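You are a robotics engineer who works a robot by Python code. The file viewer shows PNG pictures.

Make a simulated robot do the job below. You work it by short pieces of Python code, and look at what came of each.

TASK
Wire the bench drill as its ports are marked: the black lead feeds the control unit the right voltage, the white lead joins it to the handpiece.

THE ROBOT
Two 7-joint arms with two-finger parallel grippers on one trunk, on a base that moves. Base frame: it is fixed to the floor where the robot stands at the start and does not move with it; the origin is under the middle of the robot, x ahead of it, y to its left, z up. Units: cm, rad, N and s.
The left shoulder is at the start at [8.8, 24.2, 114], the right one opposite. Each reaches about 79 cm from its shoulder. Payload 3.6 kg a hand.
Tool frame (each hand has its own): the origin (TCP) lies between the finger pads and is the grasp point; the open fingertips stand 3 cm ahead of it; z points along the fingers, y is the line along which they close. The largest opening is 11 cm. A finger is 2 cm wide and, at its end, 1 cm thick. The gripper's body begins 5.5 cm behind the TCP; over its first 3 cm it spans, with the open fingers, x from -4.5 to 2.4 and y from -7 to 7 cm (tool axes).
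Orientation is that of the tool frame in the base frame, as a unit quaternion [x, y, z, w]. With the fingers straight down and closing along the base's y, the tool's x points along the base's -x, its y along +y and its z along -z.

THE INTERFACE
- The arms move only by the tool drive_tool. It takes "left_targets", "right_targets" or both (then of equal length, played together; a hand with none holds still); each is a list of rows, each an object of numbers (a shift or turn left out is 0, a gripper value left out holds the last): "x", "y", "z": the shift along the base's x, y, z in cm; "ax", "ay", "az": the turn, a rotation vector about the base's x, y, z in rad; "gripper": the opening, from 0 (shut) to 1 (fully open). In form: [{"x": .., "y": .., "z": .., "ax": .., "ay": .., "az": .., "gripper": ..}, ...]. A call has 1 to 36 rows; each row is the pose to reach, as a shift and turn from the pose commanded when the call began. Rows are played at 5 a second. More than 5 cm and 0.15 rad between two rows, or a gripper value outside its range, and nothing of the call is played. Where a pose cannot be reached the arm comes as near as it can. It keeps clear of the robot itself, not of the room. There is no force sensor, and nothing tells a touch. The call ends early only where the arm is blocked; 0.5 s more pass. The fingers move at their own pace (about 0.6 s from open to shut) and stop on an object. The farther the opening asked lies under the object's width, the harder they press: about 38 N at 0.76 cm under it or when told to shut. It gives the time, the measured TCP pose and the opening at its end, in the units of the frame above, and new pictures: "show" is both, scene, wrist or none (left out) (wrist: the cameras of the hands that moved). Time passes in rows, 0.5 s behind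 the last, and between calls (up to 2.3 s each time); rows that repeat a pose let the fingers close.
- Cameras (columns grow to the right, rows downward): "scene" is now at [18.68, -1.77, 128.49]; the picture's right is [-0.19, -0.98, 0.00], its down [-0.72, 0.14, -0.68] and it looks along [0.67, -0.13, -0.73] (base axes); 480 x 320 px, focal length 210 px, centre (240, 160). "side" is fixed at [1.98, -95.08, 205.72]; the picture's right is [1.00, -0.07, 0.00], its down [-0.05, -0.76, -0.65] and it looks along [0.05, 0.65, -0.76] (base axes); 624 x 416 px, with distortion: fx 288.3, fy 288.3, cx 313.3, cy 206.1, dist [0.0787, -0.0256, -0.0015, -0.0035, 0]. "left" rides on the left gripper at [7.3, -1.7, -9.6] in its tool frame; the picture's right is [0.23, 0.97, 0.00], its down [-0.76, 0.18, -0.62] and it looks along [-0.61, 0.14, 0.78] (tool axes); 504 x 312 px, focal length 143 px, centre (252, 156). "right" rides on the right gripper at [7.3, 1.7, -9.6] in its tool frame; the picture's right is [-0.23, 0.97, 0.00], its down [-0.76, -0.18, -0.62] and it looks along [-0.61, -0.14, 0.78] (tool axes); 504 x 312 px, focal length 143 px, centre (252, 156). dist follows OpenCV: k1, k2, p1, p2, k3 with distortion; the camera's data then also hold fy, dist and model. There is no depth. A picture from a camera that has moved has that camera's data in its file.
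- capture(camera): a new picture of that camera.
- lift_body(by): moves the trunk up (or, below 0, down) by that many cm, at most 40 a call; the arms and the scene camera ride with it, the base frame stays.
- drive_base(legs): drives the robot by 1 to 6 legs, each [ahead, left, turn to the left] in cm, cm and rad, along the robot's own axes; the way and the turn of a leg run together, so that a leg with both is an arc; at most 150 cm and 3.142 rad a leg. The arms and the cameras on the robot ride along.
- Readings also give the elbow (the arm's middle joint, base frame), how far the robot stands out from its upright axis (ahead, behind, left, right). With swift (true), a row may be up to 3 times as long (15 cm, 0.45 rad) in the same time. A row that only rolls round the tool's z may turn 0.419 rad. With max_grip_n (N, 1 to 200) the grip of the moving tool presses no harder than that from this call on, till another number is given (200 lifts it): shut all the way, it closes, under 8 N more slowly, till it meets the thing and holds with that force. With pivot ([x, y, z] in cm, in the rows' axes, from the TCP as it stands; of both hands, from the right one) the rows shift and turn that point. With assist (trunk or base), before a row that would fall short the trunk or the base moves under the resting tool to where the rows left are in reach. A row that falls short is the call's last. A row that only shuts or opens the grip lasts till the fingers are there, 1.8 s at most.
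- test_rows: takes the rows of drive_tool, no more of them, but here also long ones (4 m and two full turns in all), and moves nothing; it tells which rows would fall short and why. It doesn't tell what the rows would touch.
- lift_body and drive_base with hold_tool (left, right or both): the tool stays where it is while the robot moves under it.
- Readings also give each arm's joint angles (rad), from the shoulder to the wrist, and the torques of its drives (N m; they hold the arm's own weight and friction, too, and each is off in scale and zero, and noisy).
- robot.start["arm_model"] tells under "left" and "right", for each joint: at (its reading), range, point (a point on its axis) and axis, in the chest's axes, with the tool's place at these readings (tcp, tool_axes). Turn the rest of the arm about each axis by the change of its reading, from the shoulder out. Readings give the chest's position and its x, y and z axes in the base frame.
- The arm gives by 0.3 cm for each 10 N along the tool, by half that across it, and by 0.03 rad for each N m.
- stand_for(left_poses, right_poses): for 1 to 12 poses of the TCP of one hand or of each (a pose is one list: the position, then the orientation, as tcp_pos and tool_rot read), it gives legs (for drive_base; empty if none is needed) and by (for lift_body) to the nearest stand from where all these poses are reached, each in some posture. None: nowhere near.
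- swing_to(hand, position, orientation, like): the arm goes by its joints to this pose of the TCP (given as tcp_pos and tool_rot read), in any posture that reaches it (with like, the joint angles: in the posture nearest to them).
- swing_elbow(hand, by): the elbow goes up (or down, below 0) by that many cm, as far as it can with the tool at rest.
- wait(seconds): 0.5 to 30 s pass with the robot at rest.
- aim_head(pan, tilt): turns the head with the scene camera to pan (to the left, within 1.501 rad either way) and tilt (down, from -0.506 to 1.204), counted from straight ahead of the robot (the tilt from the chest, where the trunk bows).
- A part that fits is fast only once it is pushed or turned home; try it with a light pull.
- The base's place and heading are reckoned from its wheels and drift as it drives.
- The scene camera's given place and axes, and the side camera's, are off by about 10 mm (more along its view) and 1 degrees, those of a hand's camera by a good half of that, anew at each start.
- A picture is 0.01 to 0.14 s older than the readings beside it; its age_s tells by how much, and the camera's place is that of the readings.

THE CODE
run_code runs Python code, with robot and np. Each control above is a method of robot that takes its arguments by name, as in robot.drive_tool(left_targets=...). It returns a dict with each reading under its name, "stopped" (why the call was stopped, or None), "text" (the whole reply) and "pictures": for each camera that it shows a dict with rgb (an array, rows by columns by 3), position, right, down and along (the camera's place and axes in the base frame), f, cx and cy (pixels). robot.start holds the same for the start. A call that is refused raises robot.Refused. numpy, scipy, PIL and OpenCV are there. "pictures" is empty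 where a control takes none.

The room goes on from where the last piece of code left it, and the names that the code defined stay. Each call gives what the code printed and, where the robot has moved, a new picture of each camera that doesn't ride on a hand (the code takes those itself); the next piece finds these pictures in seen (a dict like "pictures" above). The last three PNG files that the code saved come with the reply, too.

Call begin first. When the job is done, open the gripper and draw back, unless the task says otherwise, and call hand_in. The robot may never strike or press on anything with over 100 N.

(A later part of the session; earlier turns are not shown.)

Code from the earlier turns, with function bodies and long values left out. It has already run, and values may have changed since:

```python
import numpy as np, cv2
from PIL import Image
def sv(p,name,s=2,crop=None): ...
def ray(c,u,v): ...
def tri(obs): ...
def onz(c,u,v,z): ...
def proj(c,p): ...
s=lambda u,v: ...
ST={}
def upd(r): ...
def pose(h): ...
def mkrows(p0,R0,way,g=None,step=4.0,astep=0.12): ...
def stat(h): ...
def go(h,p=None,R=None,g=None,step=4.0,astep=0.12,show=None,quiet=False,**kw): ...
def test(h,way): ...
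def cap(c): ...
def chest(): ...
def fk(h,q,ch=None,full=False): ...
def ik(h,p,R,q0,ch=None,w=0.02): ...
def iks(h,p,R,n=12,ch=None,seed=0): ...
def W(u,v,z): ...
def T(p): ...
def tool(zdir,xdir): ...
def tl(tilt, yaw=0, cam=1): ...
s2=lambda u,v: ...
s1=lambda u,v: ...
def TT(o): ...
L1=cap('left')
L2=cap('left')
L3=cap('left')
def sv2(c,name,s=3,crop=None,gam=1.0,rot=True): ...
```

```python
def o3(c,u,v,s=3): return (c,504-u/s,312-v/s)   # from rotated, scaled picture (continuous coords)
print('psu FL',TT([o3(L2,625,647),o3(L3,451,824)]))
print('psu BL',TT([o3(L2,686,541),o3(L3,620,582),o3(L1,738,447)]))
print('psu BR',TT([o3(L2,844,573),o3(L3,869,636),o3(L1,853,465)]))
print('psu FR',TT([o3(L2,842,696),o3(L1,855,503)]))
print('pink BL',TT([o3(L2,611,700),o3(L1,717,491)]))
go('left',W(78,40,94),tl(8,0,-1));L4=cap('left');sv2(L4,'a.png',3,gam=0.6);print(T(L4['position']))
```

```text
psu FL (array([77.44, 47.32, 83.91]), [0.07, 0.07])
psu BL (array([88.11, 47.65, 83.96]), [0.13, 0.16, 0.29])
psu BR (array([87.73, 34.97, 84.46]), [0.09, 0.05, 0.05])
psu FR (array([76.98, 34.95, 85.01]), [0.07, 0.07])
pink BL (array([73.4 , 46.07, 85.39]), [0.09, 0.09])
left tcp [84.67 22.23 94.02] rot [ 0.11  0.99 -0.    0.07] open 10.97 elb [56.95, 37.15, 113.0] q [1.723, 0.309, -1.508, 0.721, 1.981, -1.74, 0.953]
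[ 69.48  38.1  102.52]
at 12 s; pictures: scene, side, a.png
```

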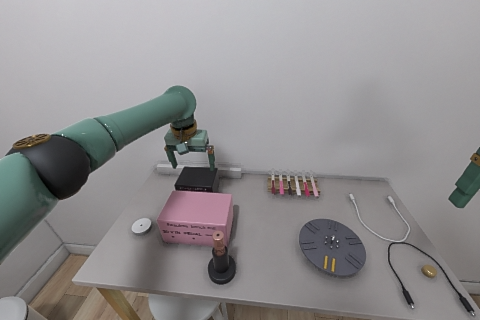

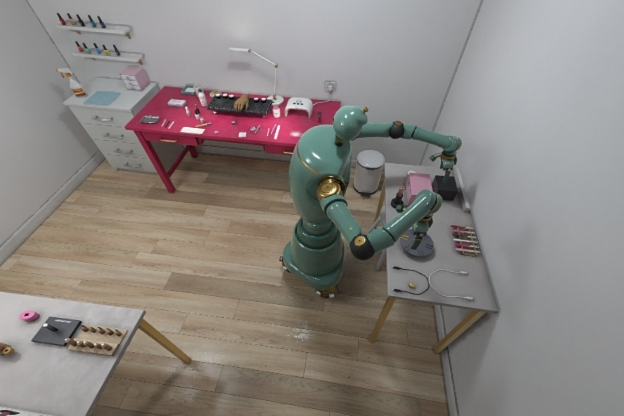

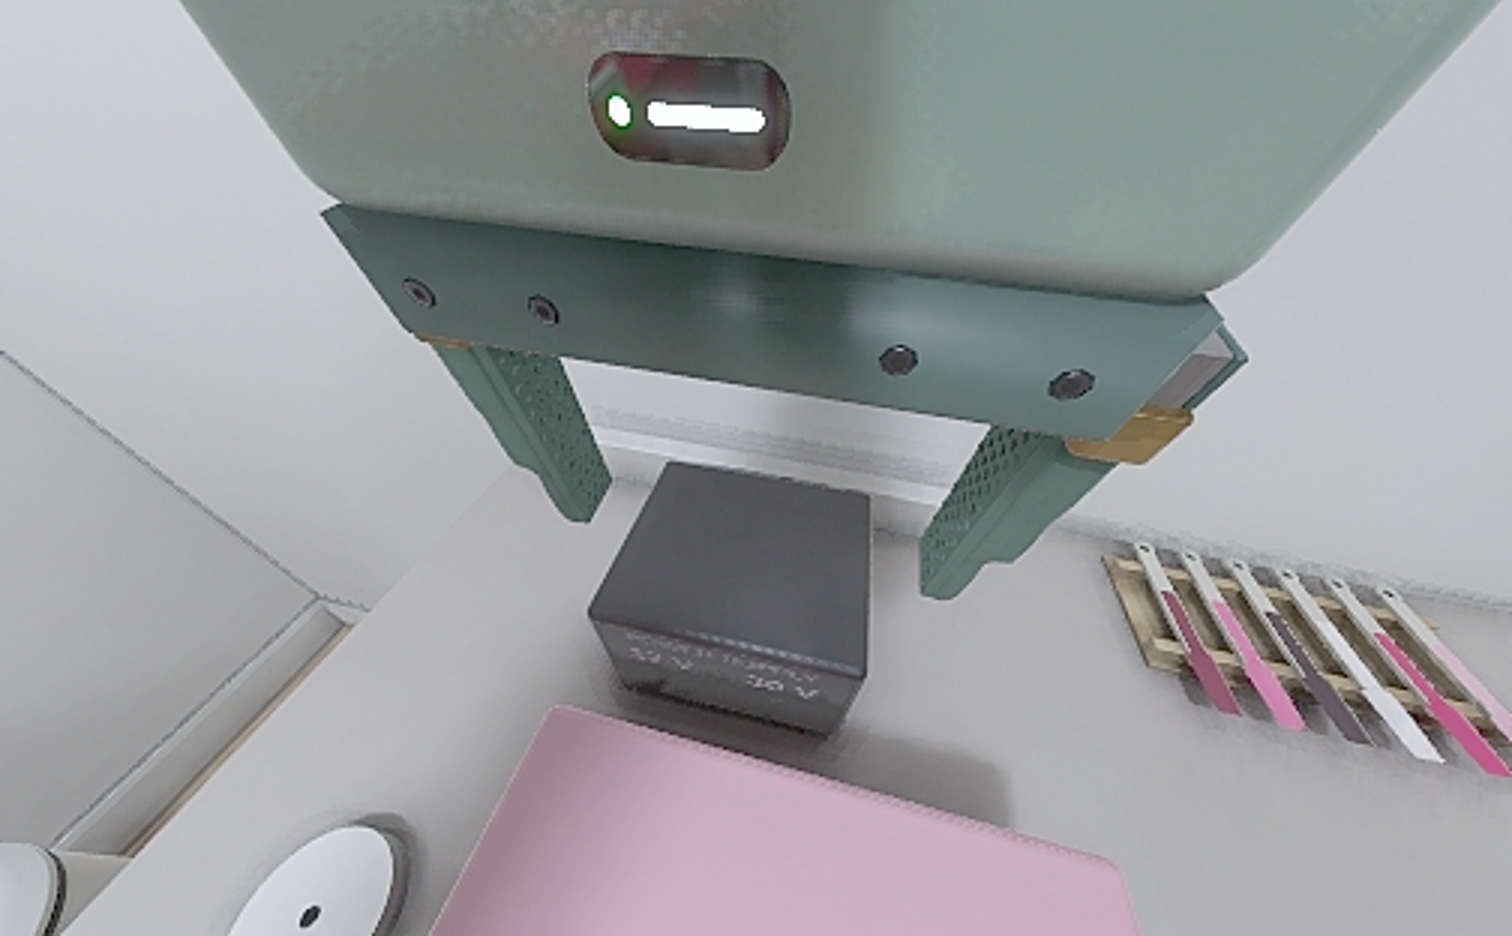

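```python
def zoom(c,name,box,s=8,lo=None,hi=None,rot=True,grid=10):
    im=np.asarray(c['rgb']).astype(float)
    if rot: im=np.rot90(im,2)
    x0,y0,x1,y1=[int(v) for v in box];x0=max(x0,0);y0=max(y0,0);im=im[y0:y1,x0:x1]
    lo=np.percentile(im,.3) if lo is None else lo;hi=np.percentile(im,99.7) if hi is None else hi
    im=np.clip((im-lo)/(hi-lo),0,1)*255
    im=cv2.resize(im.astype(np.uint8),None,fx=s,fy=s,interpolation=cv2.INTER_CUBIC)
    if grid:
        for x in range((x0+grid-1)//grid*grid,x1,grid):
            cv2.line(im,((x-x0)*s,0),((x-x0)*s,8),(255,255,0),1);cv2.putText(im,str(x),((x-x0)*s-12,22),0,.4,(255,255,0),1)
        for y in range((y0+grid-1)//grid*grid,y1,grid):
            cv2.line(im,(0,(y-y0)*s),(8,(y-y0)*s),(255,255,0),1);cv2.putText(im,str(y),(10,(y-y0)*s+4),0,.4,(255,255,0),1)
    if name: Image.fromarray(im).save(name)
    return im
zoom(L4,'a.png',(185,190,305,260),10,10,100)
go('left',W(79.5,39,89.5),tl(10,0,-1));L5=cap('left');sv2(L5,'b.png',3,gam=0.6);print(T(L5['position']))
zoom(L5,'c.png',(160,200,320,300),8,10,100);
```

```text
left tcp [85.76 21.26 89.49] rot [ 0.11  0.99 -0.01  0.08] open 10.97 elb [56.39, 34.6, 110.73] q [1.646, 0.218, -1.494, 0.543, 1.89, -1.597, 0.812]
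[70.48 37.48 97.76]
at 13 s; pictures: scene, side, a.png, b.png, c.png
```

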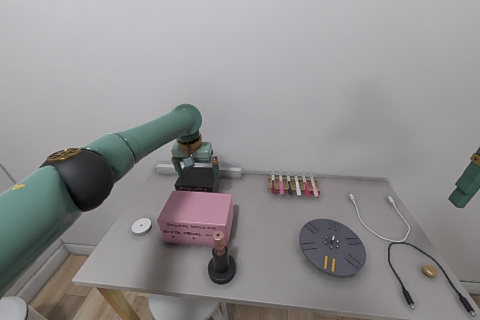

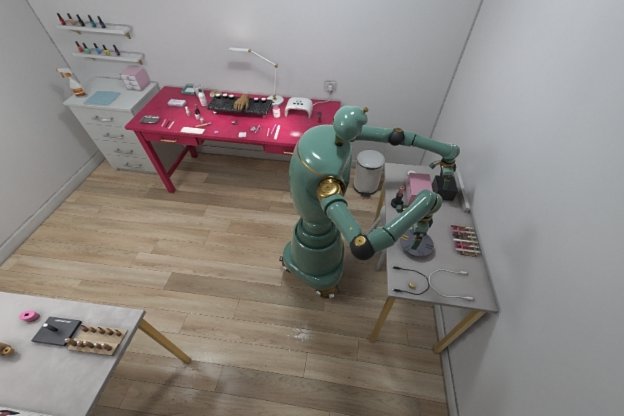

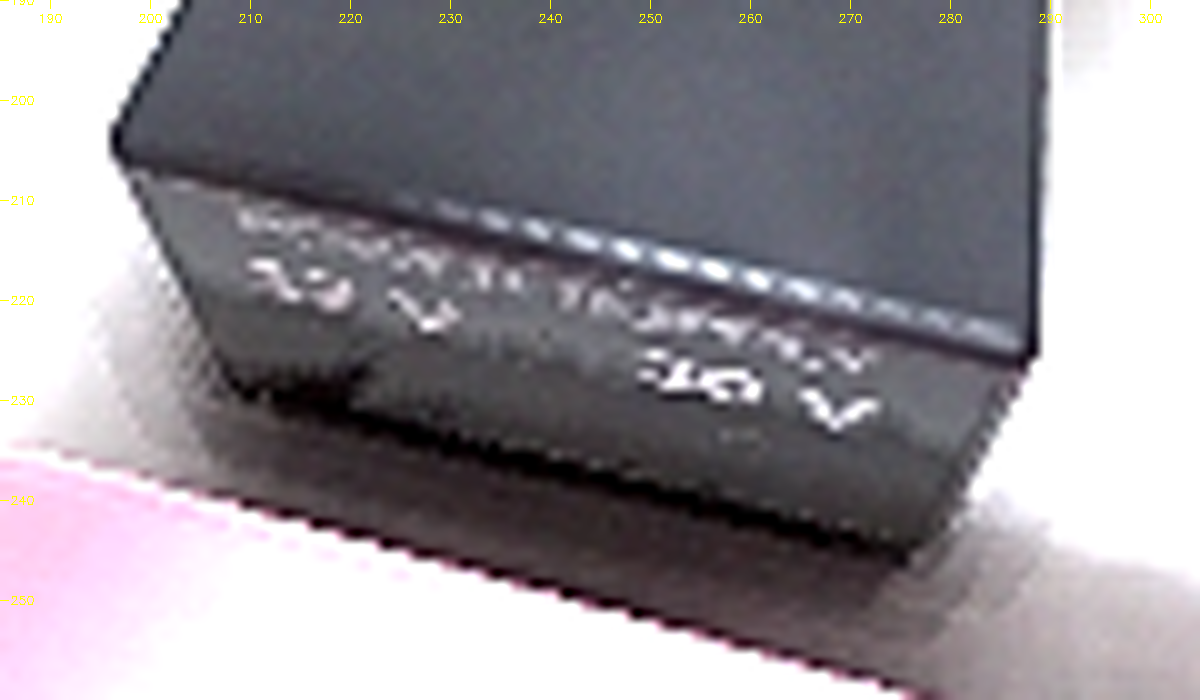

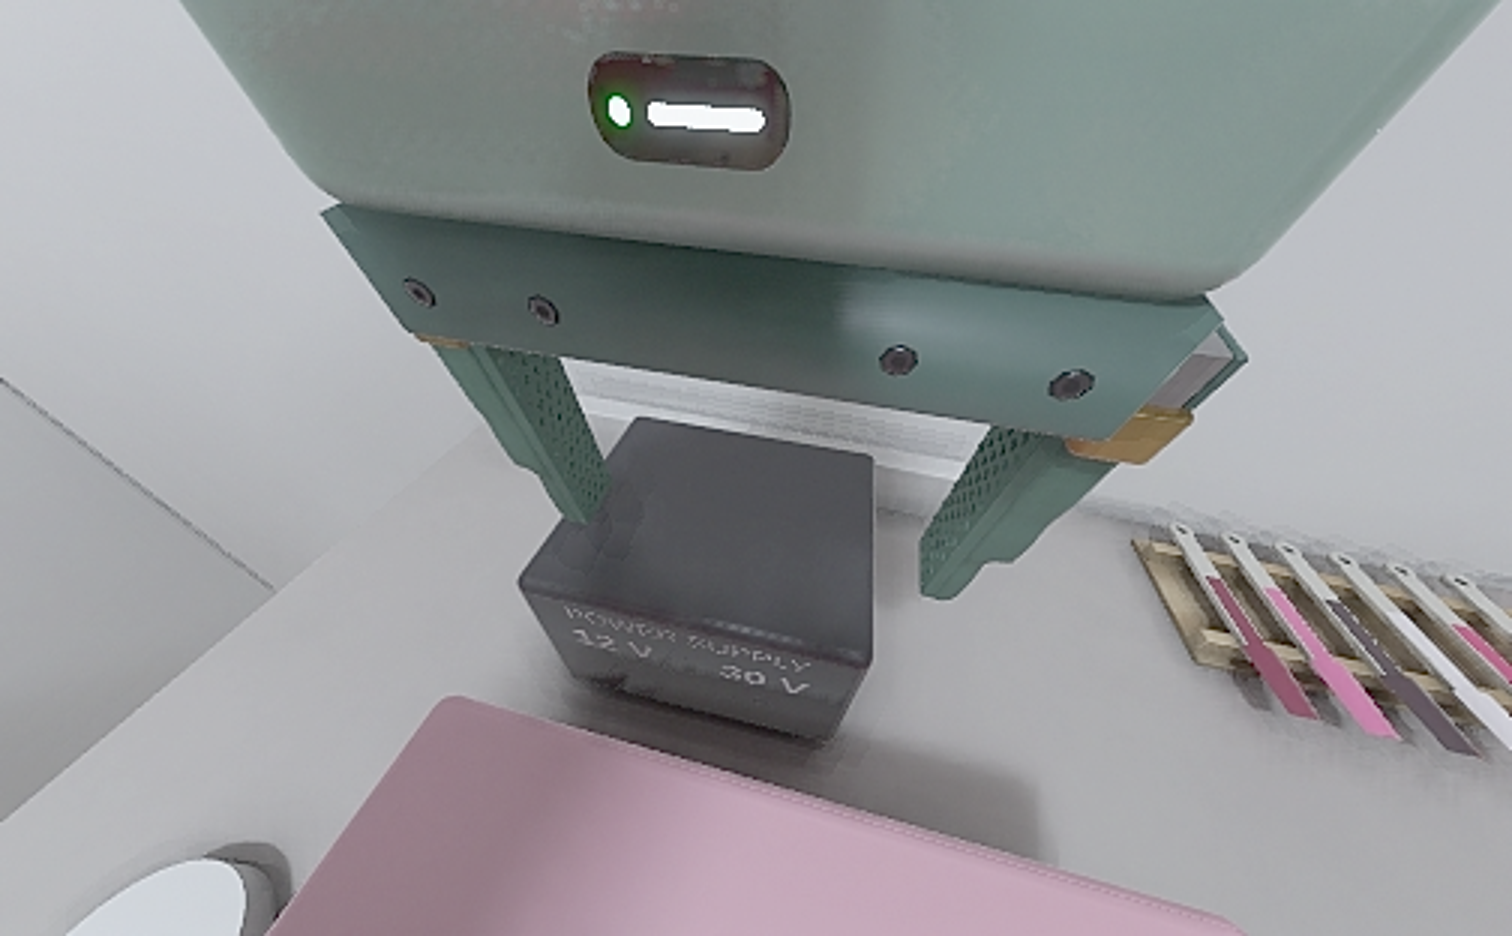

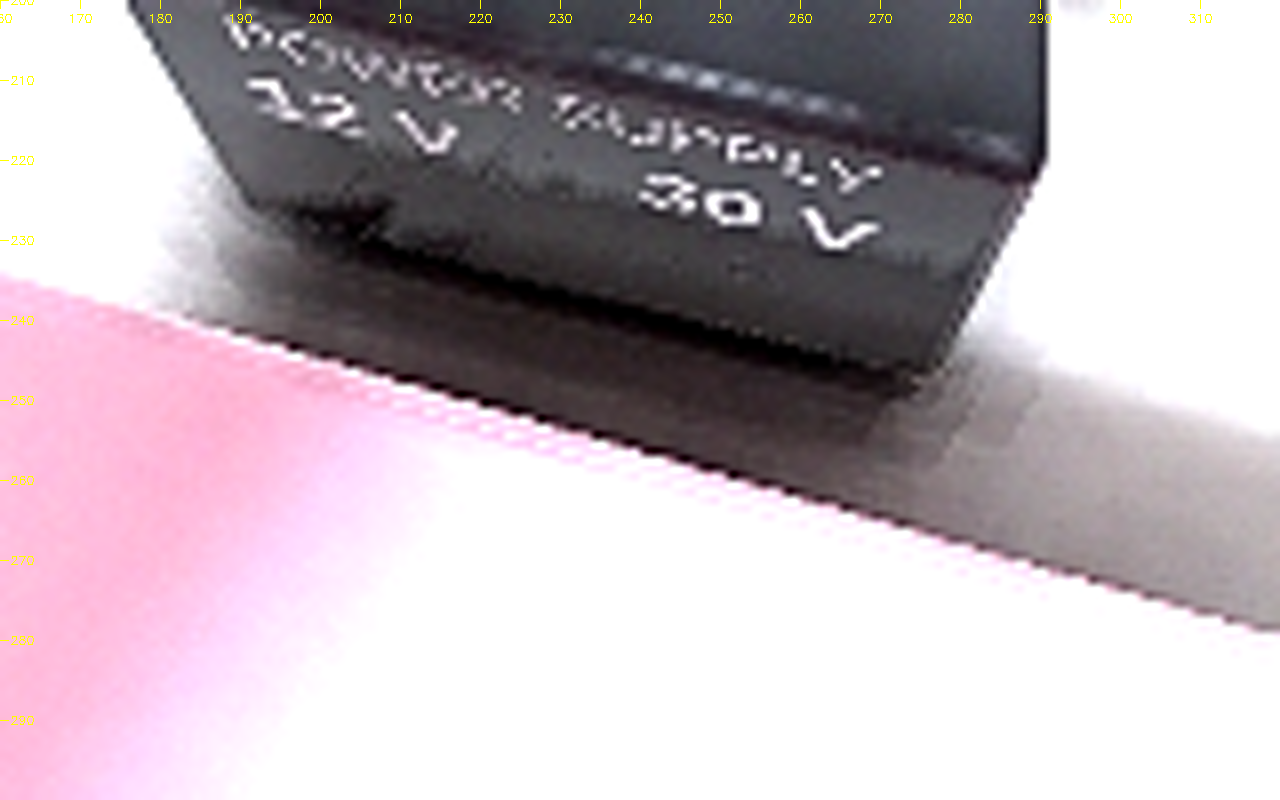

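```python
print('psu FL',TT([o3(L2,625,647),o3(L3,451,824),o3(L4,588,612),o3(L5,518,580)]))
print('psu FR',TT([o3(L2,842,696),o3(L4,867,676),o3(L5,872,664)]))
print('psu FR bot',TT([o3(L4,830,738),o3(L5,829,743)]))
print('pink BL',TT([o3(L2,611,700),o3(L1,717,491),o3(L4,555,705),o3(L5,447,694)]))
print('pink BR',TT([o3(L2,1024,812),o3(L4,1114,860),o3(L5,1235,918)]))
go('left',W(76,38,100),tl(10,0,-1))
V={'L1':L1,'L2':L2,'L3':L3,'L4':L4,'L5':L5}
test('left',[(W(72,28,100),tl(15,60,-1))])
```

```text
psu FL (array([77.38, 47.32, 83.95]), [0.07, 0.1, 0.04, 0.08])
psu FR (array([77.  , 34.85, 84.95]), [0.03, 0.12, 0.14])
psu FR bot (array([74.93, 35.82, 83.67]), [0.13, 0.13])
pink BL (array([73.17, 45.96, 85.52]), [0.14, 0.14, 0.03, 0.15])
pink BR (array([73.23, 27.42, 85.52]), [0.17, 0.1, 0.11])
left tcp [ 82.54  20.81 100.03] rot [ 0.11  0.99 -0.01  0.09] open 10.97 elb [56.63, 39.72, 116.32] q [1.831, 0.387, -1.539, 0.946, 2.063, -1.813, 1.133]
every row is in reach
at 14 s; pictures: scene, side
```

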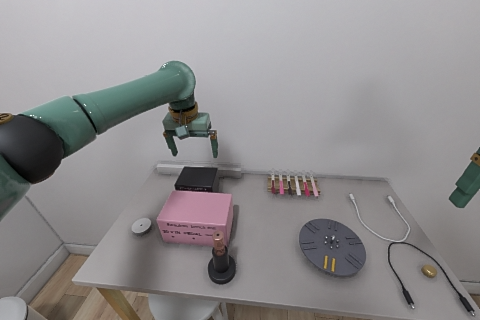

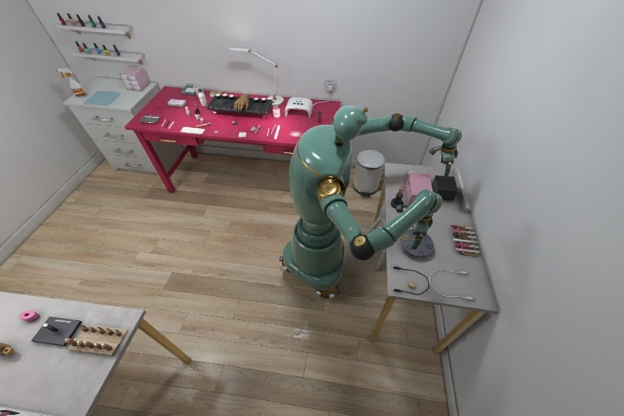

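```python
go('left',W(72,28,100),tl(15,60,-1));V['L6']=cap('left');sv2(V['L6'],'a.png',3,gam=0.7)
r=test('left',[(W(74,24,94),tl(20,90,-1))])
if 'every row' in r['text']:
    go('left',W(74,24,94),tl(20,90,-1));V['L7']=cap('left');sv2(V['L7'],'b.png',3,gam=0.7)
```

```text
left tcp [ 76.31  12.17 100.04] rot [-0.4   0.91  0.05  0.12] open 10.97 elb [55.69, 31.85, 119.98] q [1.986, 0.124, -1.857, 0.979, 2.262, -1.899, 2.489]
left hand would fall short: row 2 (row 2: the arm is stretched; short by 1.9 cm and 0.14 rad; the last pose is in reach with the trunk moved by -5.0 cm; with assist the robot looks for a place from which the rows are in reach)
at 16 s; pictures: scene, side, a.png
```

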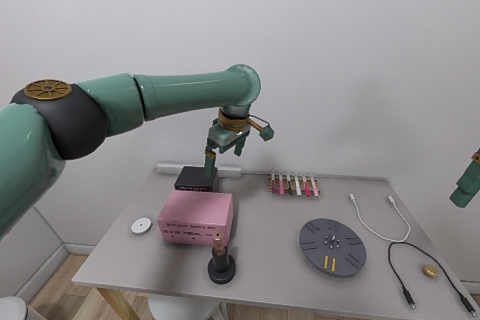

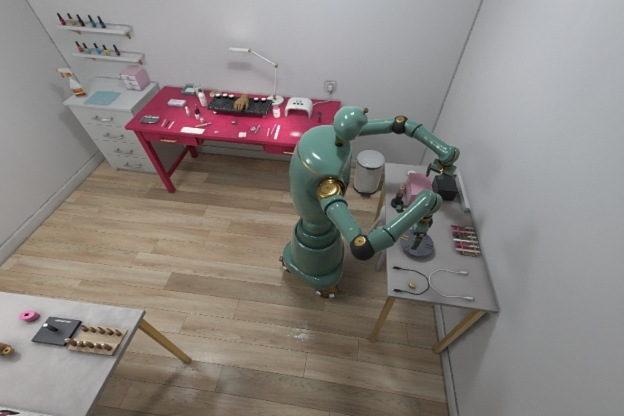

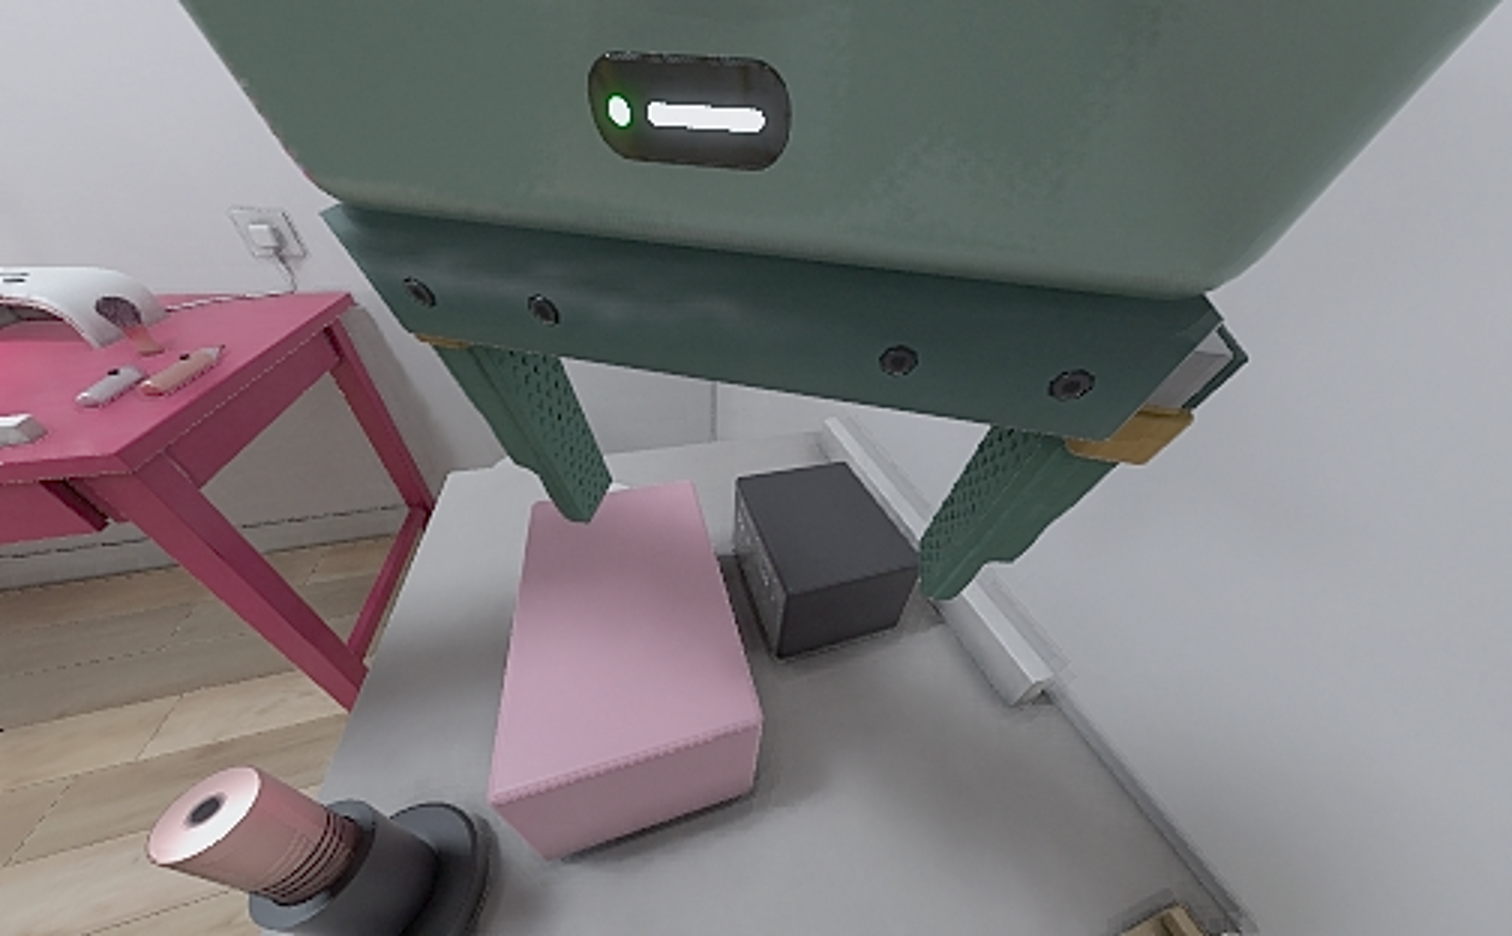

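```python
print('psu FL',TT([o3(L2,625,647),o3(L3,451,824),o3(L4,588,612),o3(L5,518,580),o3(V['L6'],736,479)]))
print('psu FR',TT([o3(L2,842,696),o3(L4,867,676),o3(L5,872,664),o3(V['L6'],786,595)]))
print('psu FRb',TT([o3(L4,830,738),o3(L5,829,743),o3(V['L6'],778,657)]))
print('pink BR',TT([o3(L2,1024,812),o3(L4,1114,860),o3(V['L6'],762,720)]))
print('pink FR',TT([o3(L1,1013,659),o3(V['L6'],490,803)]))
print('pink FRb',TT([o3(L1,960,780),o3(V['L6'],548,860)]))
print('hp',TT([o3(L1,1127,695),o3(V['L6'],206,808)]))
r=test('right',[(W(60,-22,95),tl(5,0,-1))])
if 'every row' in r['text']:
    go('right',W(60,-22,95),tl(5,0,-1));R1=cap('right');sv2(R1,'a.png',3)
```

```text
psu FL (array([77.23, 47.2 , 84.15]), [0.08, 0.14, 0.08, 0.04, 0.17])
psu FR (array([77.26, 34.71, 84.32]), [0.2, 0.13, 0.1, 0.23])
psu FRb (array([77.29, 34.9 , 76.03]), [0.16, 0.16, 0.1])
pink BR (array([73.18, 27.37, 85.5 ]), [0.16, 0.15, 0.17])
pink FR (array([61.44, 27.47, 85.41]), [0.15, 0.15])
pink FRb (array([61.61, 27.37, 76.12]), [0.09, 0.09])
hp (array([55.04, 27.8 , 90.31]), [0.14, 0.14])
every row is in reach
right tcp [ 53.92 -34.23  94.83] rot [ 0.11  0.99 -0.    0.04] open 10.98 elb [24.0, -39.6, 110.97] q [1.539, 1.15, -1.278, 1.693, 2.075, -1.934, 1.147]
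at 18 s; pictures: scene, side, a.png
```

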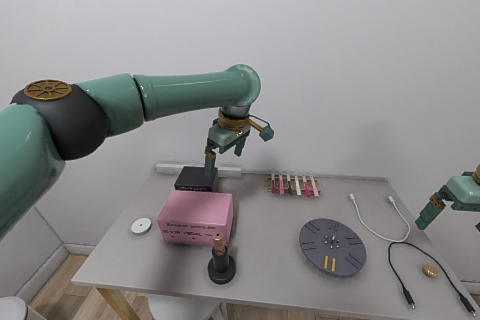

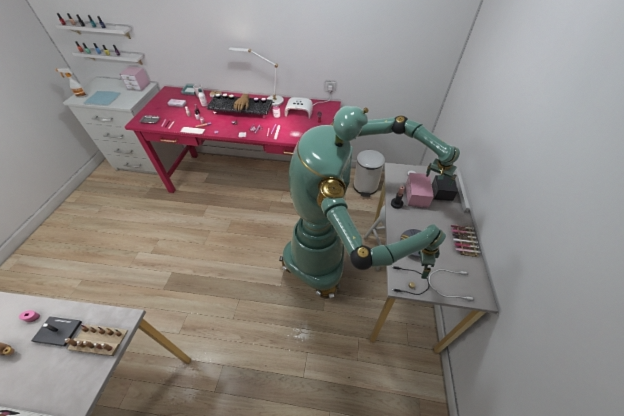

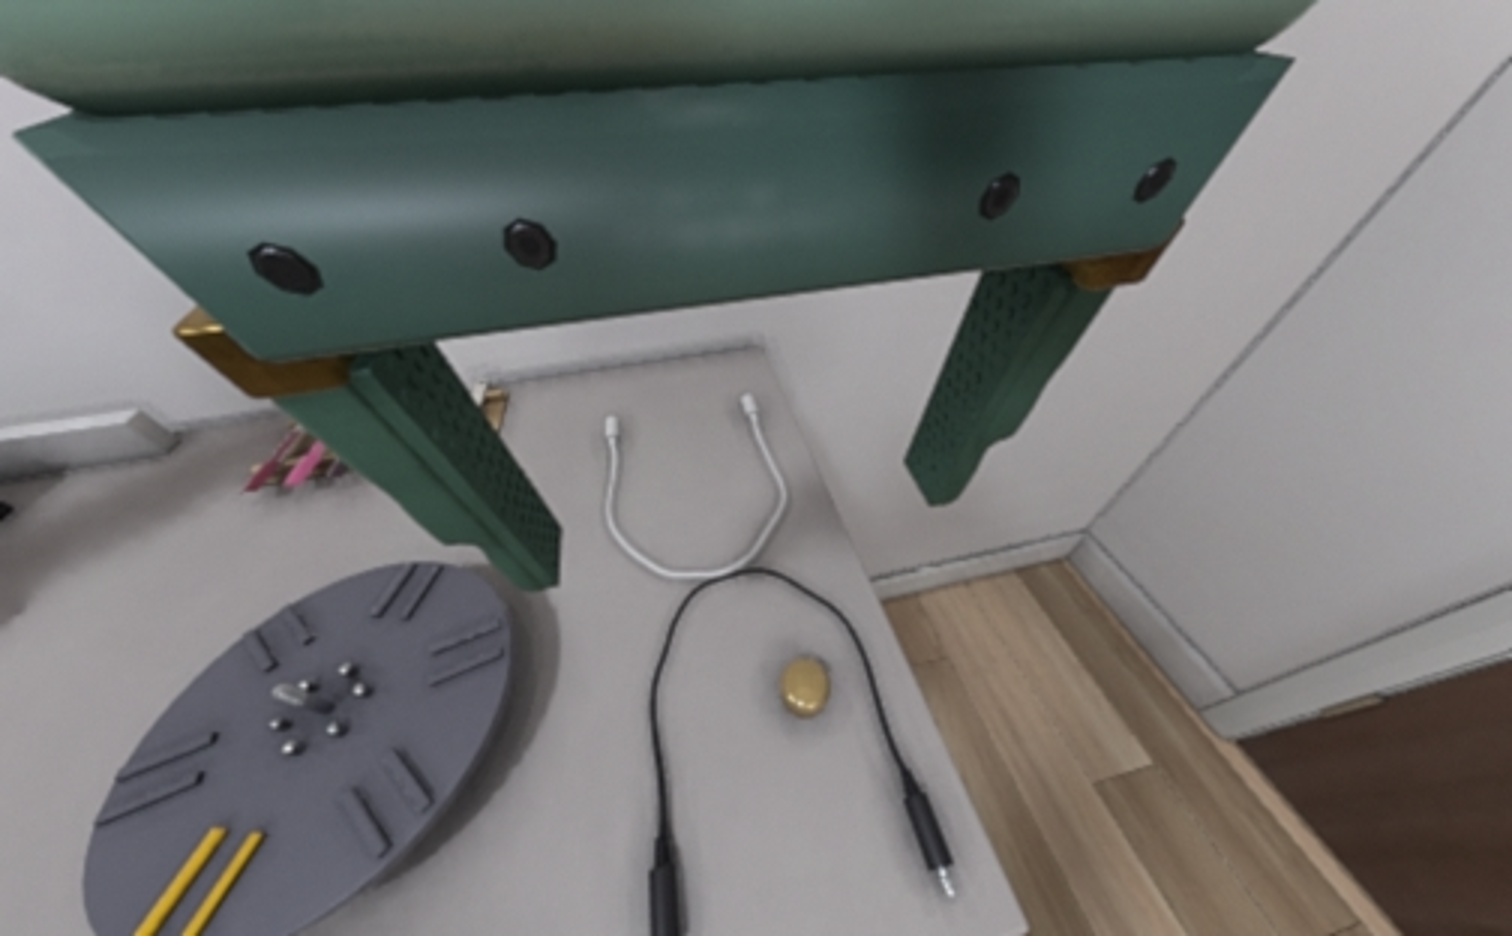

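```python
def pl(c,pts,z): return np.array([T(onz(*o3(c,u,v),z)) for u,v in pts])
b=pl(R1,[(952,895),(941,868),(915,795),(903,768),(880,715),(865,655),(835,610),(790,580),(750,570),(705,584),(675,620),(655,685),(655,740),(663,800),(665,835),(664,868)],76.4)
print(b);print(np.linalg.norm(np.diff(b,axis=0),axis=1),np.linalg.norm(np.diff(b,axis=0),axis=1)[3:-1].sum())
w=pl(R1,[(611,417),(612,436),(613,445),(612,475),(608,510),(618,540),(655,570),(690,577),(730,570),(760,545),(785,498),(775,462),(757,422),(752,412),(746,396)],76.4)
print(w);print(np.linalg.norm(np.diff(w,axis=0),axis=1),np.linalg.norm(np.diff(w,axis=0),axis=1)[2:-2].sum())
go('right',W(54,-22,85),tl(0,0,-1));R2=cap('right');sv2(R2,'a.png',3)
```

```text
[[ 49.48 -28.    76.4 ]
 [ 50.39 -27.97  76.4 ]
 [ 53.12 -28.08  76.4 ]
 [ 54.3  -28.01  76.4 ]
 [ 56.86 -27.88  76.4 ]
 [ 60.12 -28.37  76.4 ]
 [ 63.3  -27.6   76.4 ]
 [ 66.12 -25.33  76.4 ]
 [ 67.56 -22.78  76.4 ]
 [ 67.24 -19.49  76.4 ]
 [ 65.13 -17.19  76.4 ]
 [ 61.41 -15.64  76.4 ]
 [ 58.56 -15.45  76.4 ]
 [ 55.83 -15.67  76.4 ]
 [ 54.45 -15.65  76.4 ]
 [ 53.29 -15.52  76.4 ]]
[0.91 2.73 1.18 2.56 3.3  3.27 3.62 2.93 3.31 3.12 4.03 2.86 2.74 1.38 1.17] 33.11251659023198
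[[ 87.65 -13.04  76.4 ]
 [ 84.71 -13.14  76.4 ]
 [ 83.4  -13.23  76.4 ]
 [ 79.51 -13.14  76.4 ]
 [ 75.64 -12.82  76.4 ]
 [ 72.47 -13.58  76.4 ]
 [ 69.19 -16.16  76.4 ]
 [ 68.02 -18.54  76.4 ]
 [ 67.9  -21.4   76.4 ]
 [ 69.42 -23.96  76.4 ]
 [ 73.33 -27.    76.4 ]
 [ 77.51 -27.26  76.4 ]
 [ 83.2  -26.96  76.4 ]
 [ 84.82 -26.82  76.4 ]
 [ 87.53 -26.79  76.4 ]]
[2.94 1.31 3.89 3.88 3.26 4.17 2.65 2.86 2.98 4.95 4.19 5.7  1.63 2.71] 38.53771260608929
right tcp [ 47.74 -32.94  84.99] rot [0.11 0.99 0.   0.  ] open 10.98 elb [19.85, -40.29, 109.01] q [1.307, 1.251, -1.33, 1.836, 1.902, -1.702, 1.096]
at 19 s; pictures: scene, side, a.png
```

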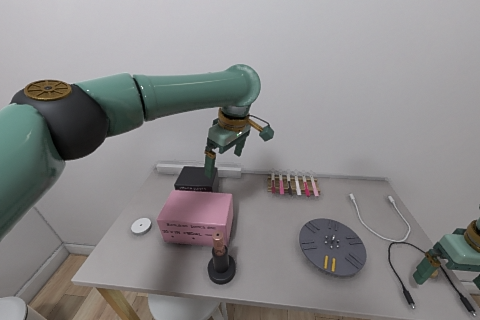

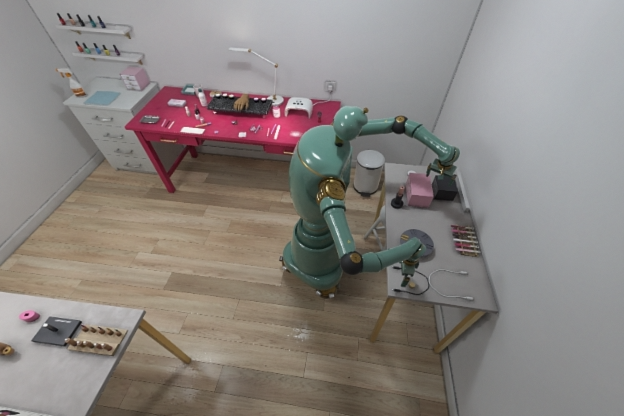

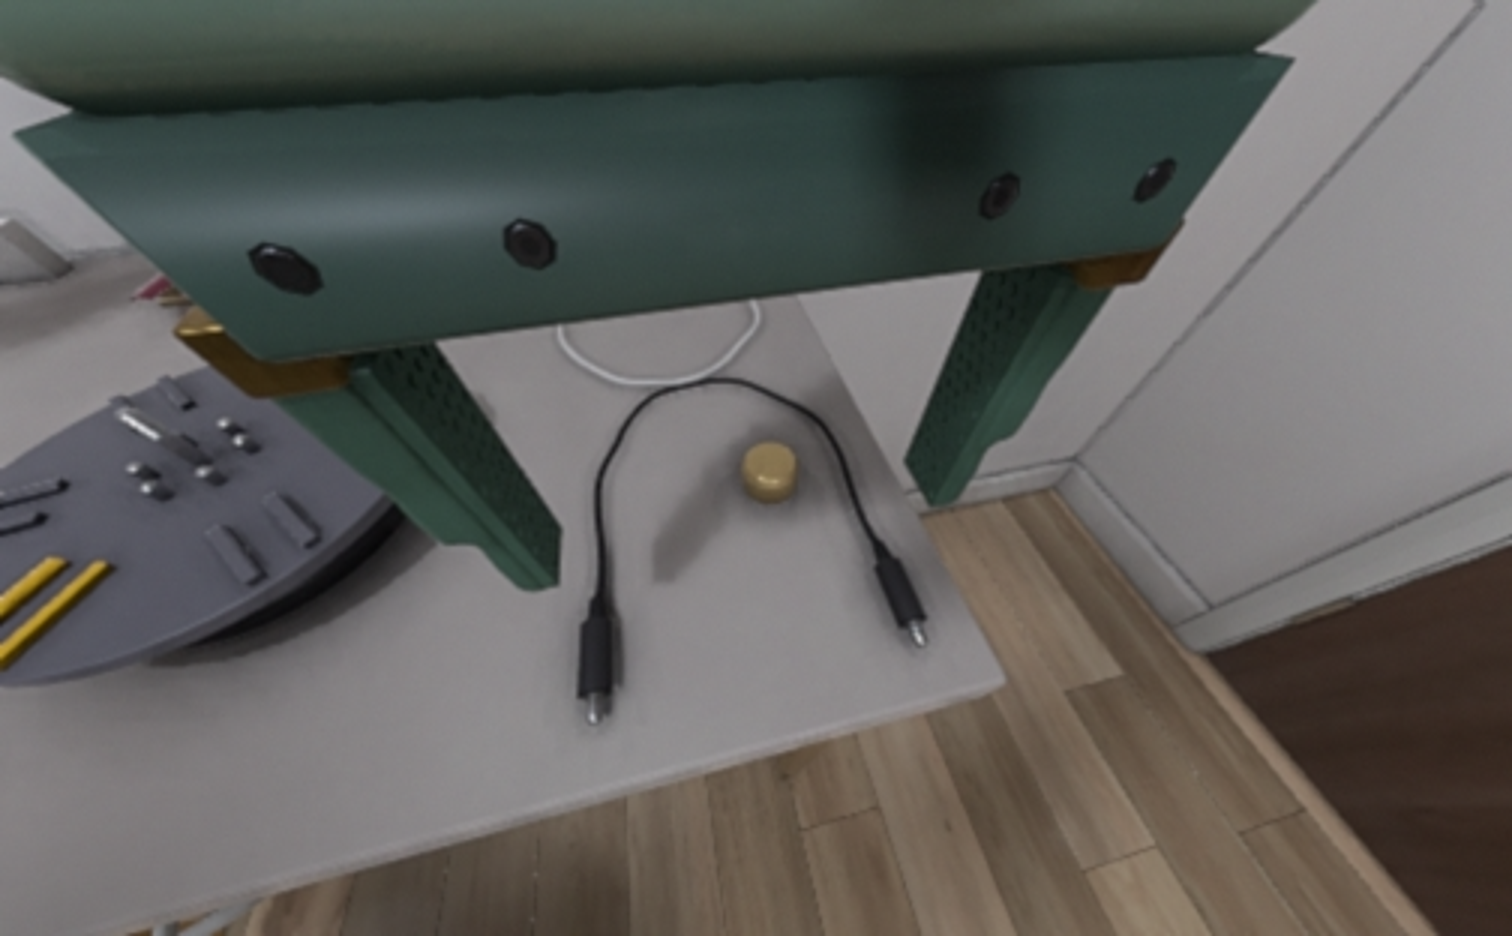

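```python
print(pl(R2,[(592,725),(594,694),(597,620),(601,592),(578,694),(612,694),(586,710),(601,710),(923,647),(912,622),(886,563),(875,542)],76.55))
go('right',W(48,-12,104),tl(0,0,-1));R3=cap('right')
go('left',W(56,38,106),tl(15,0,-1));V['L8']=cap('left')
r=upd(robot.aim_head(pan=0.1,tilt=1.2));S3=r['pictures']['scene'];sv(S3,'a.png',3)
sv2(R3,'b.png',2)
print(r['text'])
```

```text
[[ 50.17 -15.18  76.55]
 [ 51.2  -15.24  76.55]
 [ 54.04 -15.35  76.55]
 [ 55.26 -15.53  76.55]
 [ 51.34 -14.65  76.55]
 [ 51.04 -15.91  76.55]
 [ 50.72 -14.95  76.55]
 [ 50.59 -15.49  76.55]
 [ 49.94 -28.14  76.55]
 [ 50.97 -28.16  76.55]
 [ 53.7  -28.2   76.55]
 [ 54.83 -28.14  76.55]]
right tcp [ 44.74 -22.11 104.16] rot [0.11 0.99 0.   0.  ] open 10.98 elb [23.17, -40.34, 115.73] q [1.852, 1.178, -1.335, 2.171, 2.602, -2.276, 1.843]
left tcp [ 62.74  25.11 106.18] rot [ 0.11  0.98 -0.02  0.13] open 10.97 elb [50.87, 54.23, 121.13] q [2.107, 0.869, -1.616, 2.07, 2.229, -1.894, 1.805]
time_s: 24.6
left_tcp_pos: [62.71, 25.11, 106.21]
left_tool_rot: [0.108, 0.985, -0.015, 0.13]
left_opening: 10.97
left_joint angles: [2.11, 0.867, -1.618, 2.068, 2.234, -1.895, 1.808]
left_joint torques: [11.95, 0.3, 6.94, -2.22, -0.3, -0.07, -0.08]
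left_elbow: [50.81, 54.11, 121.56]
right_tcp_pos: [44.73, -22.07, 104.18]
right_tool_rot: [0.107, 0.994, 0.001, 0.001]
right_opening: 10.98
right_joint angles: [1.852, 1.178, -1.337, 2.169, 2.606, -2.276, 1.843]
right_joint torques: [11.51, -0.54, 5.26, -0.11, -0.01, -0.1, 0.02]
right_elbow: [23.17, -40.34, 115.73]
trunk travel left (down, up): [-25.7, 50.6]
robot x, y, heading: [12.05, 15.6, -0.221]
stands out: [50.5, 30.7, 52.4, 58.7]
chest position: [18.38, 14.13, 114.1]
chest axes: [[0.9581, -0.2129, -0.1916], [0.2169, 0.9762, 0.0001], [0.187, -0.0416, 0.9815]]
head pan, tilt: [0.101, 1.201]
at 25 s; pictures: scene, side, a.png, b.png
```

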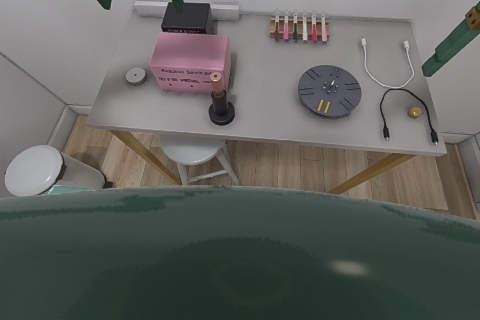

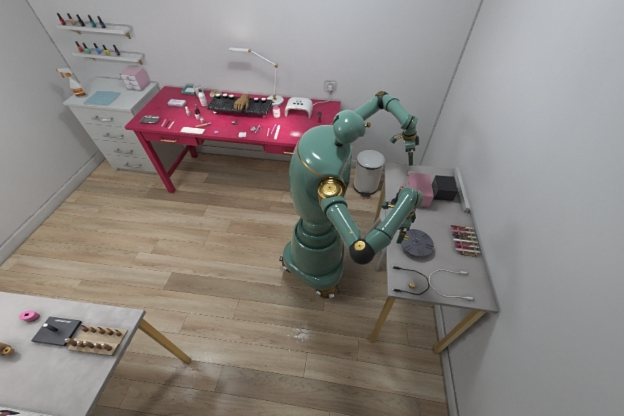

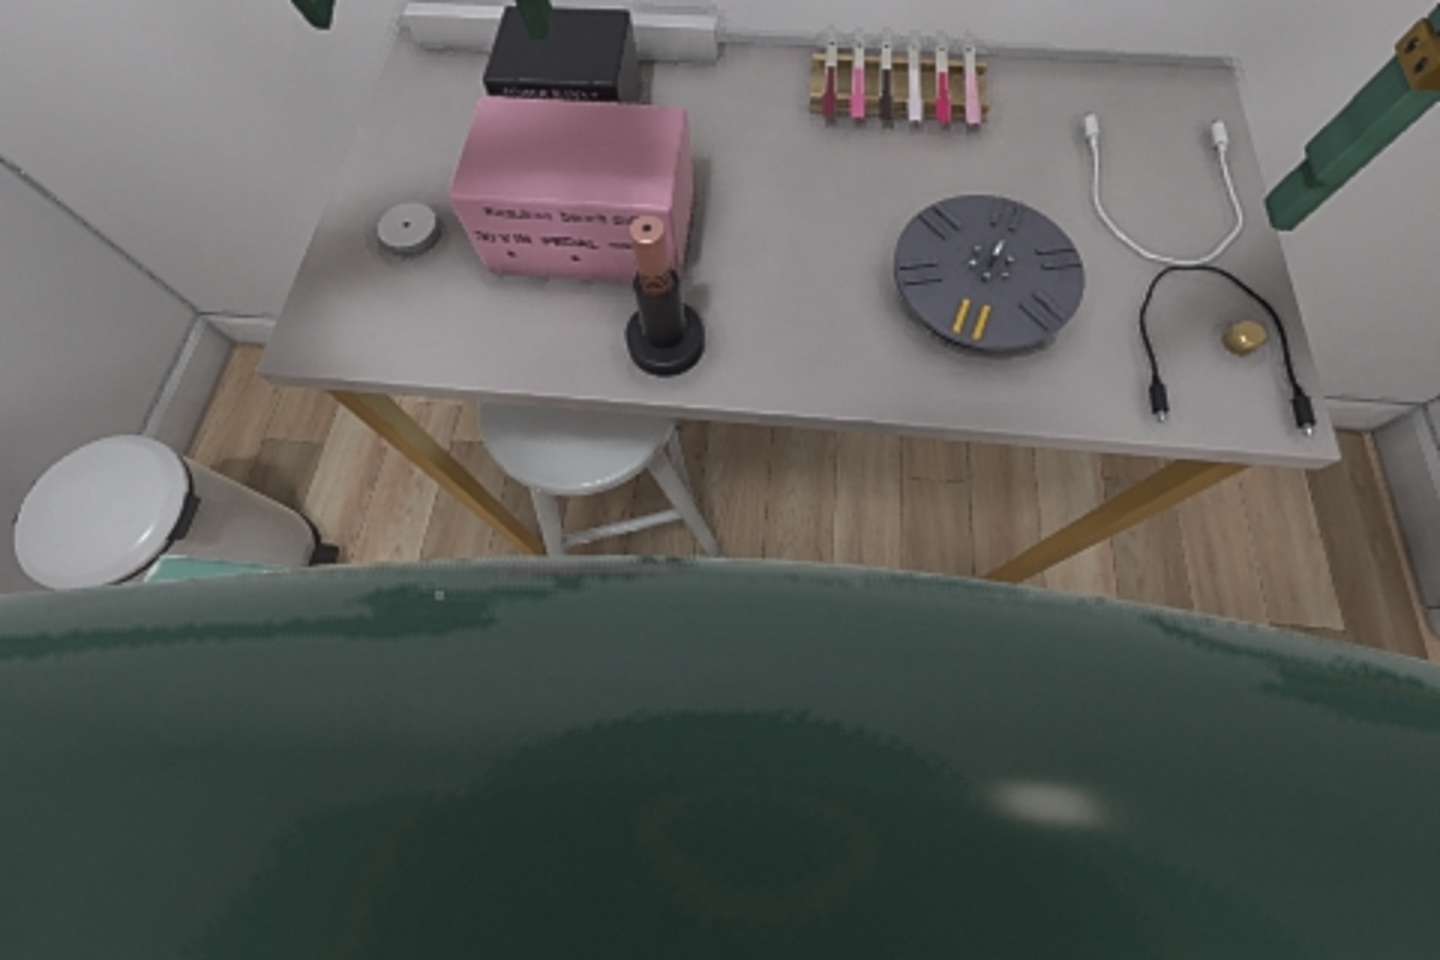

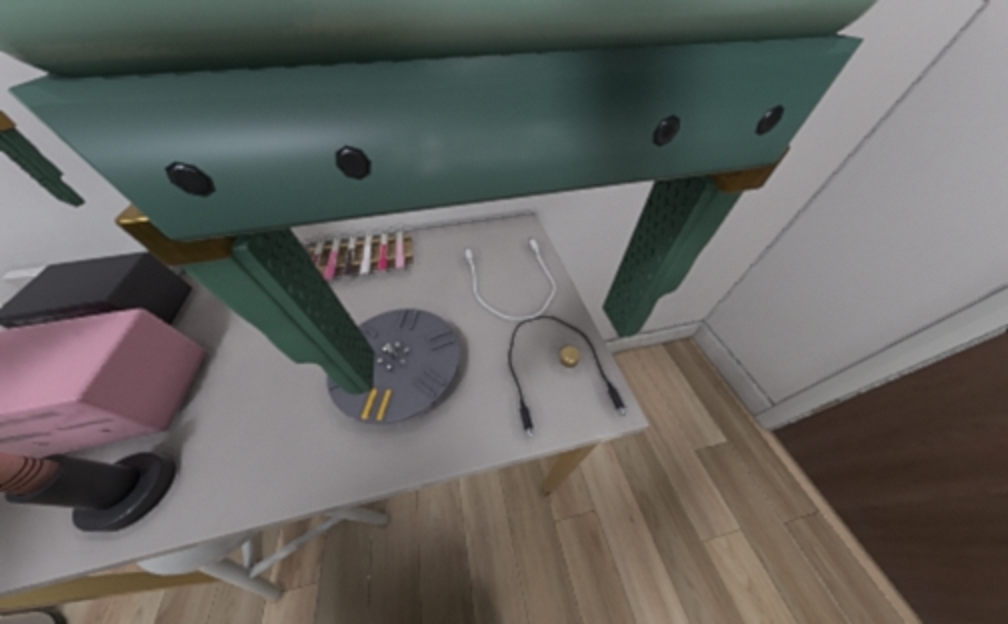

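```python
print('stool legs',T(onz(S3,712/3,553/3,0)),T(onz(*o3(R3,280,597,2),0)),'room corner',T(onz(*o3(R3,695,335,2),0)))
r=upd(robot.aim_head(pan=0.1,tilt=0.7))
r=upd(robot.drive_base(legs=[[8,14,0]]));print(r['text'])
print(T(np.r_[ST['robot x, y, heading'][:2],0]))
# check of the finger geometry in the left camera
c=cap('left');p,R=pose('left')
for x in(-1,1):
    for y in(-6.5,-5.5,5.5,6.5):
        uv=proj(c,p+R.apply([x,y,3]));print(x,y,((np.array([504,312])-uv)).round(1))
zoom(c,'a.png',(160,130,230,185),12,0,200);zoom(c,'b.png',(290,155,360,210),12,0,200);
```

```text
stool legs [56.39 23.13  0.  ] [43.57 54.32  0.  ] room corner [  95.12 -116.84    0.  ]
time_s: 28.1
left_tcp_pos: [73.77, 36.75, 106.2]
left_tool_rot: [0.109, 0.985, -0.015, 0.13]
left_opening: 10.97
left_joint angles: [2.11, 0.867, -1.618, 2.068, 2.234, -1.895, 1.808]
left_joint torques: [12.2, 0.15, 6.93, -2.15, -0.3, -0.09, -0.06]
left_elbow: [62.14, 65.96, 121.11]
right_tcp_pos: [55.73, -10.37, 104.16]
right_tool_rot: [0.108, 0.994, -0.001, 0.0]
right_opening: 10.98
right_joint angles: [1.855, 1.176, -1.339, 2.169, 2.608, -2.279, 1.847]
right_joint torques: [11.43, -0.98, 5.41, -0.29, -0.05, -0.1, 0.1]
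right_elbow: [34.31, -28.08, 115.78]
trunk travel left (down, up): [-25.5, 50.8]
robot x, y, heading: [22.68, 27.18, -0.221]
stands out: [50.5, 32.0, 52.4, 58.7]
chest position: [29.59, 25.78, 114.12]
chest axes: [[0.958, -0.2137, -0.1915], [0.2177, 0.976, 0.0003], [0.1869, -0.042, 0.9815]]
head pan, tilt: [0.101, 0.7]
[16.36 31.39  0.  ]
-1 -6.5 [319.8 181. ]
-1 -5.5 [309.3 179. ]
-1 5.5 [207. 159.]
-1 6.5 [198.7 157.4]
1 -6.5 [321.1 200.2]
1 -5.5 [309.6 197.8]
1 5.5 [198.8 174.1]
1 6.5 [189.9 172.2]
at 28 s; pictures: scene, side, a.png, b.png
```

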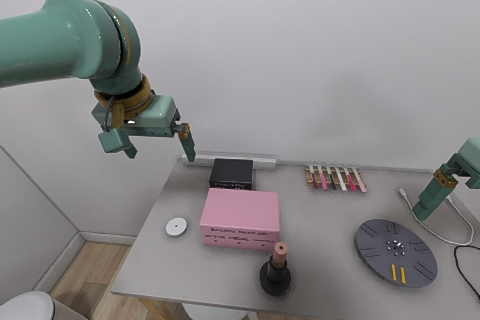

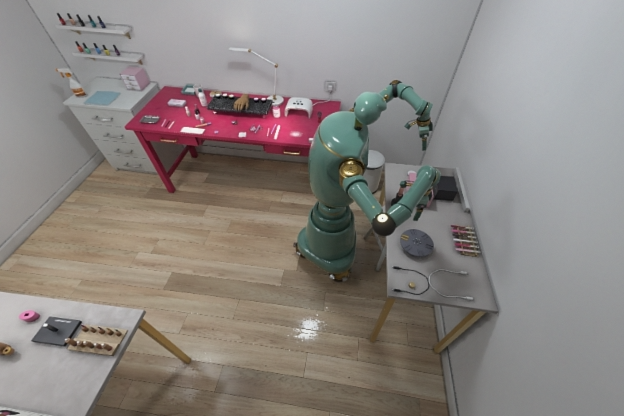

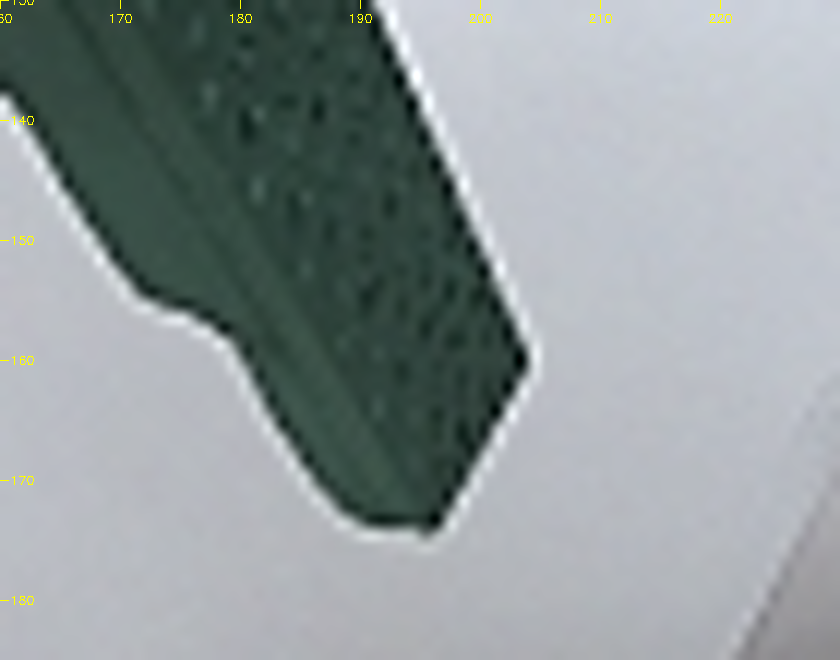

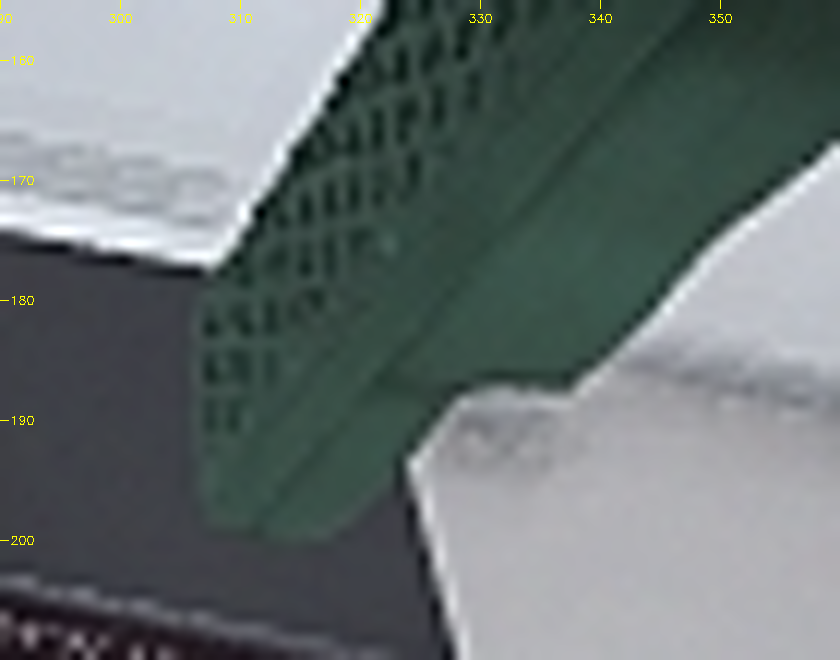

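```python
def sgo(h,p,R,**kw):
    p0,R0=pose(h);rows=mkrows(p0,R0,[(p,R)],step=10,astep=0.3)
    r=robot.test_rows(**{h+'_targets':rows})
    if 'every row is in reach' not in r['text']:
        print('NOT MOVED',r['text']);return False
    r=go(h,p,R,**kw);return not r['stopped']
def snap(h,name=None):
    c=cap(h);c['tcp'],c['R']=pose(h);c['hand']=h;c['q']=ST[h+'_joint angles']
    if name:V[name]=c
    return c
def sheet(cs,name,cols=3,gam=.8):
    ims=[((np.rot90(np.asarray(c['rgb']),2)/255.)**gam*255).astype(np.uint8) for c in cs]
    while len(ims)%cols: ims.append(ims[0]*0)
    Image.fromarray(np.vstack([np.hstack(ims[i:i+cols]) for i in range(0,len(ims),cols)])).save(name)
CAL=[]
for p,R in [((60,38,100),tl(0,0,-1)),((58,36,99),tl(10,35,-1)),((56,40,96),tl(20,0,-1)),((57,43,88),tl(15,0,-1)),((58,50,90),tl(20,-35,-1)),((60,48,97),tl(15,-70,-1)),((58,46,99),tl(0,-110,-1)),((54,42,99),tl(10,30,1)),((56,42,96),tl(30,0,1))]:
    if sgo('left',W(*p),R,quiet=True): CAL.append(snap('left'))
stat('left');sheet(CAL,'a.png')
```

```text
left tcp [63.64 29.11 96.02] rot [ 0.96 -0.1   0.26  0.03] open 10.97 elb [66.67, 57.06, 116.15] q [1.831, 0.565, -1.728, 2.47, 1.691, -2.002, -0.553]
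at 42 s; pictures: scene, side, a.png
```

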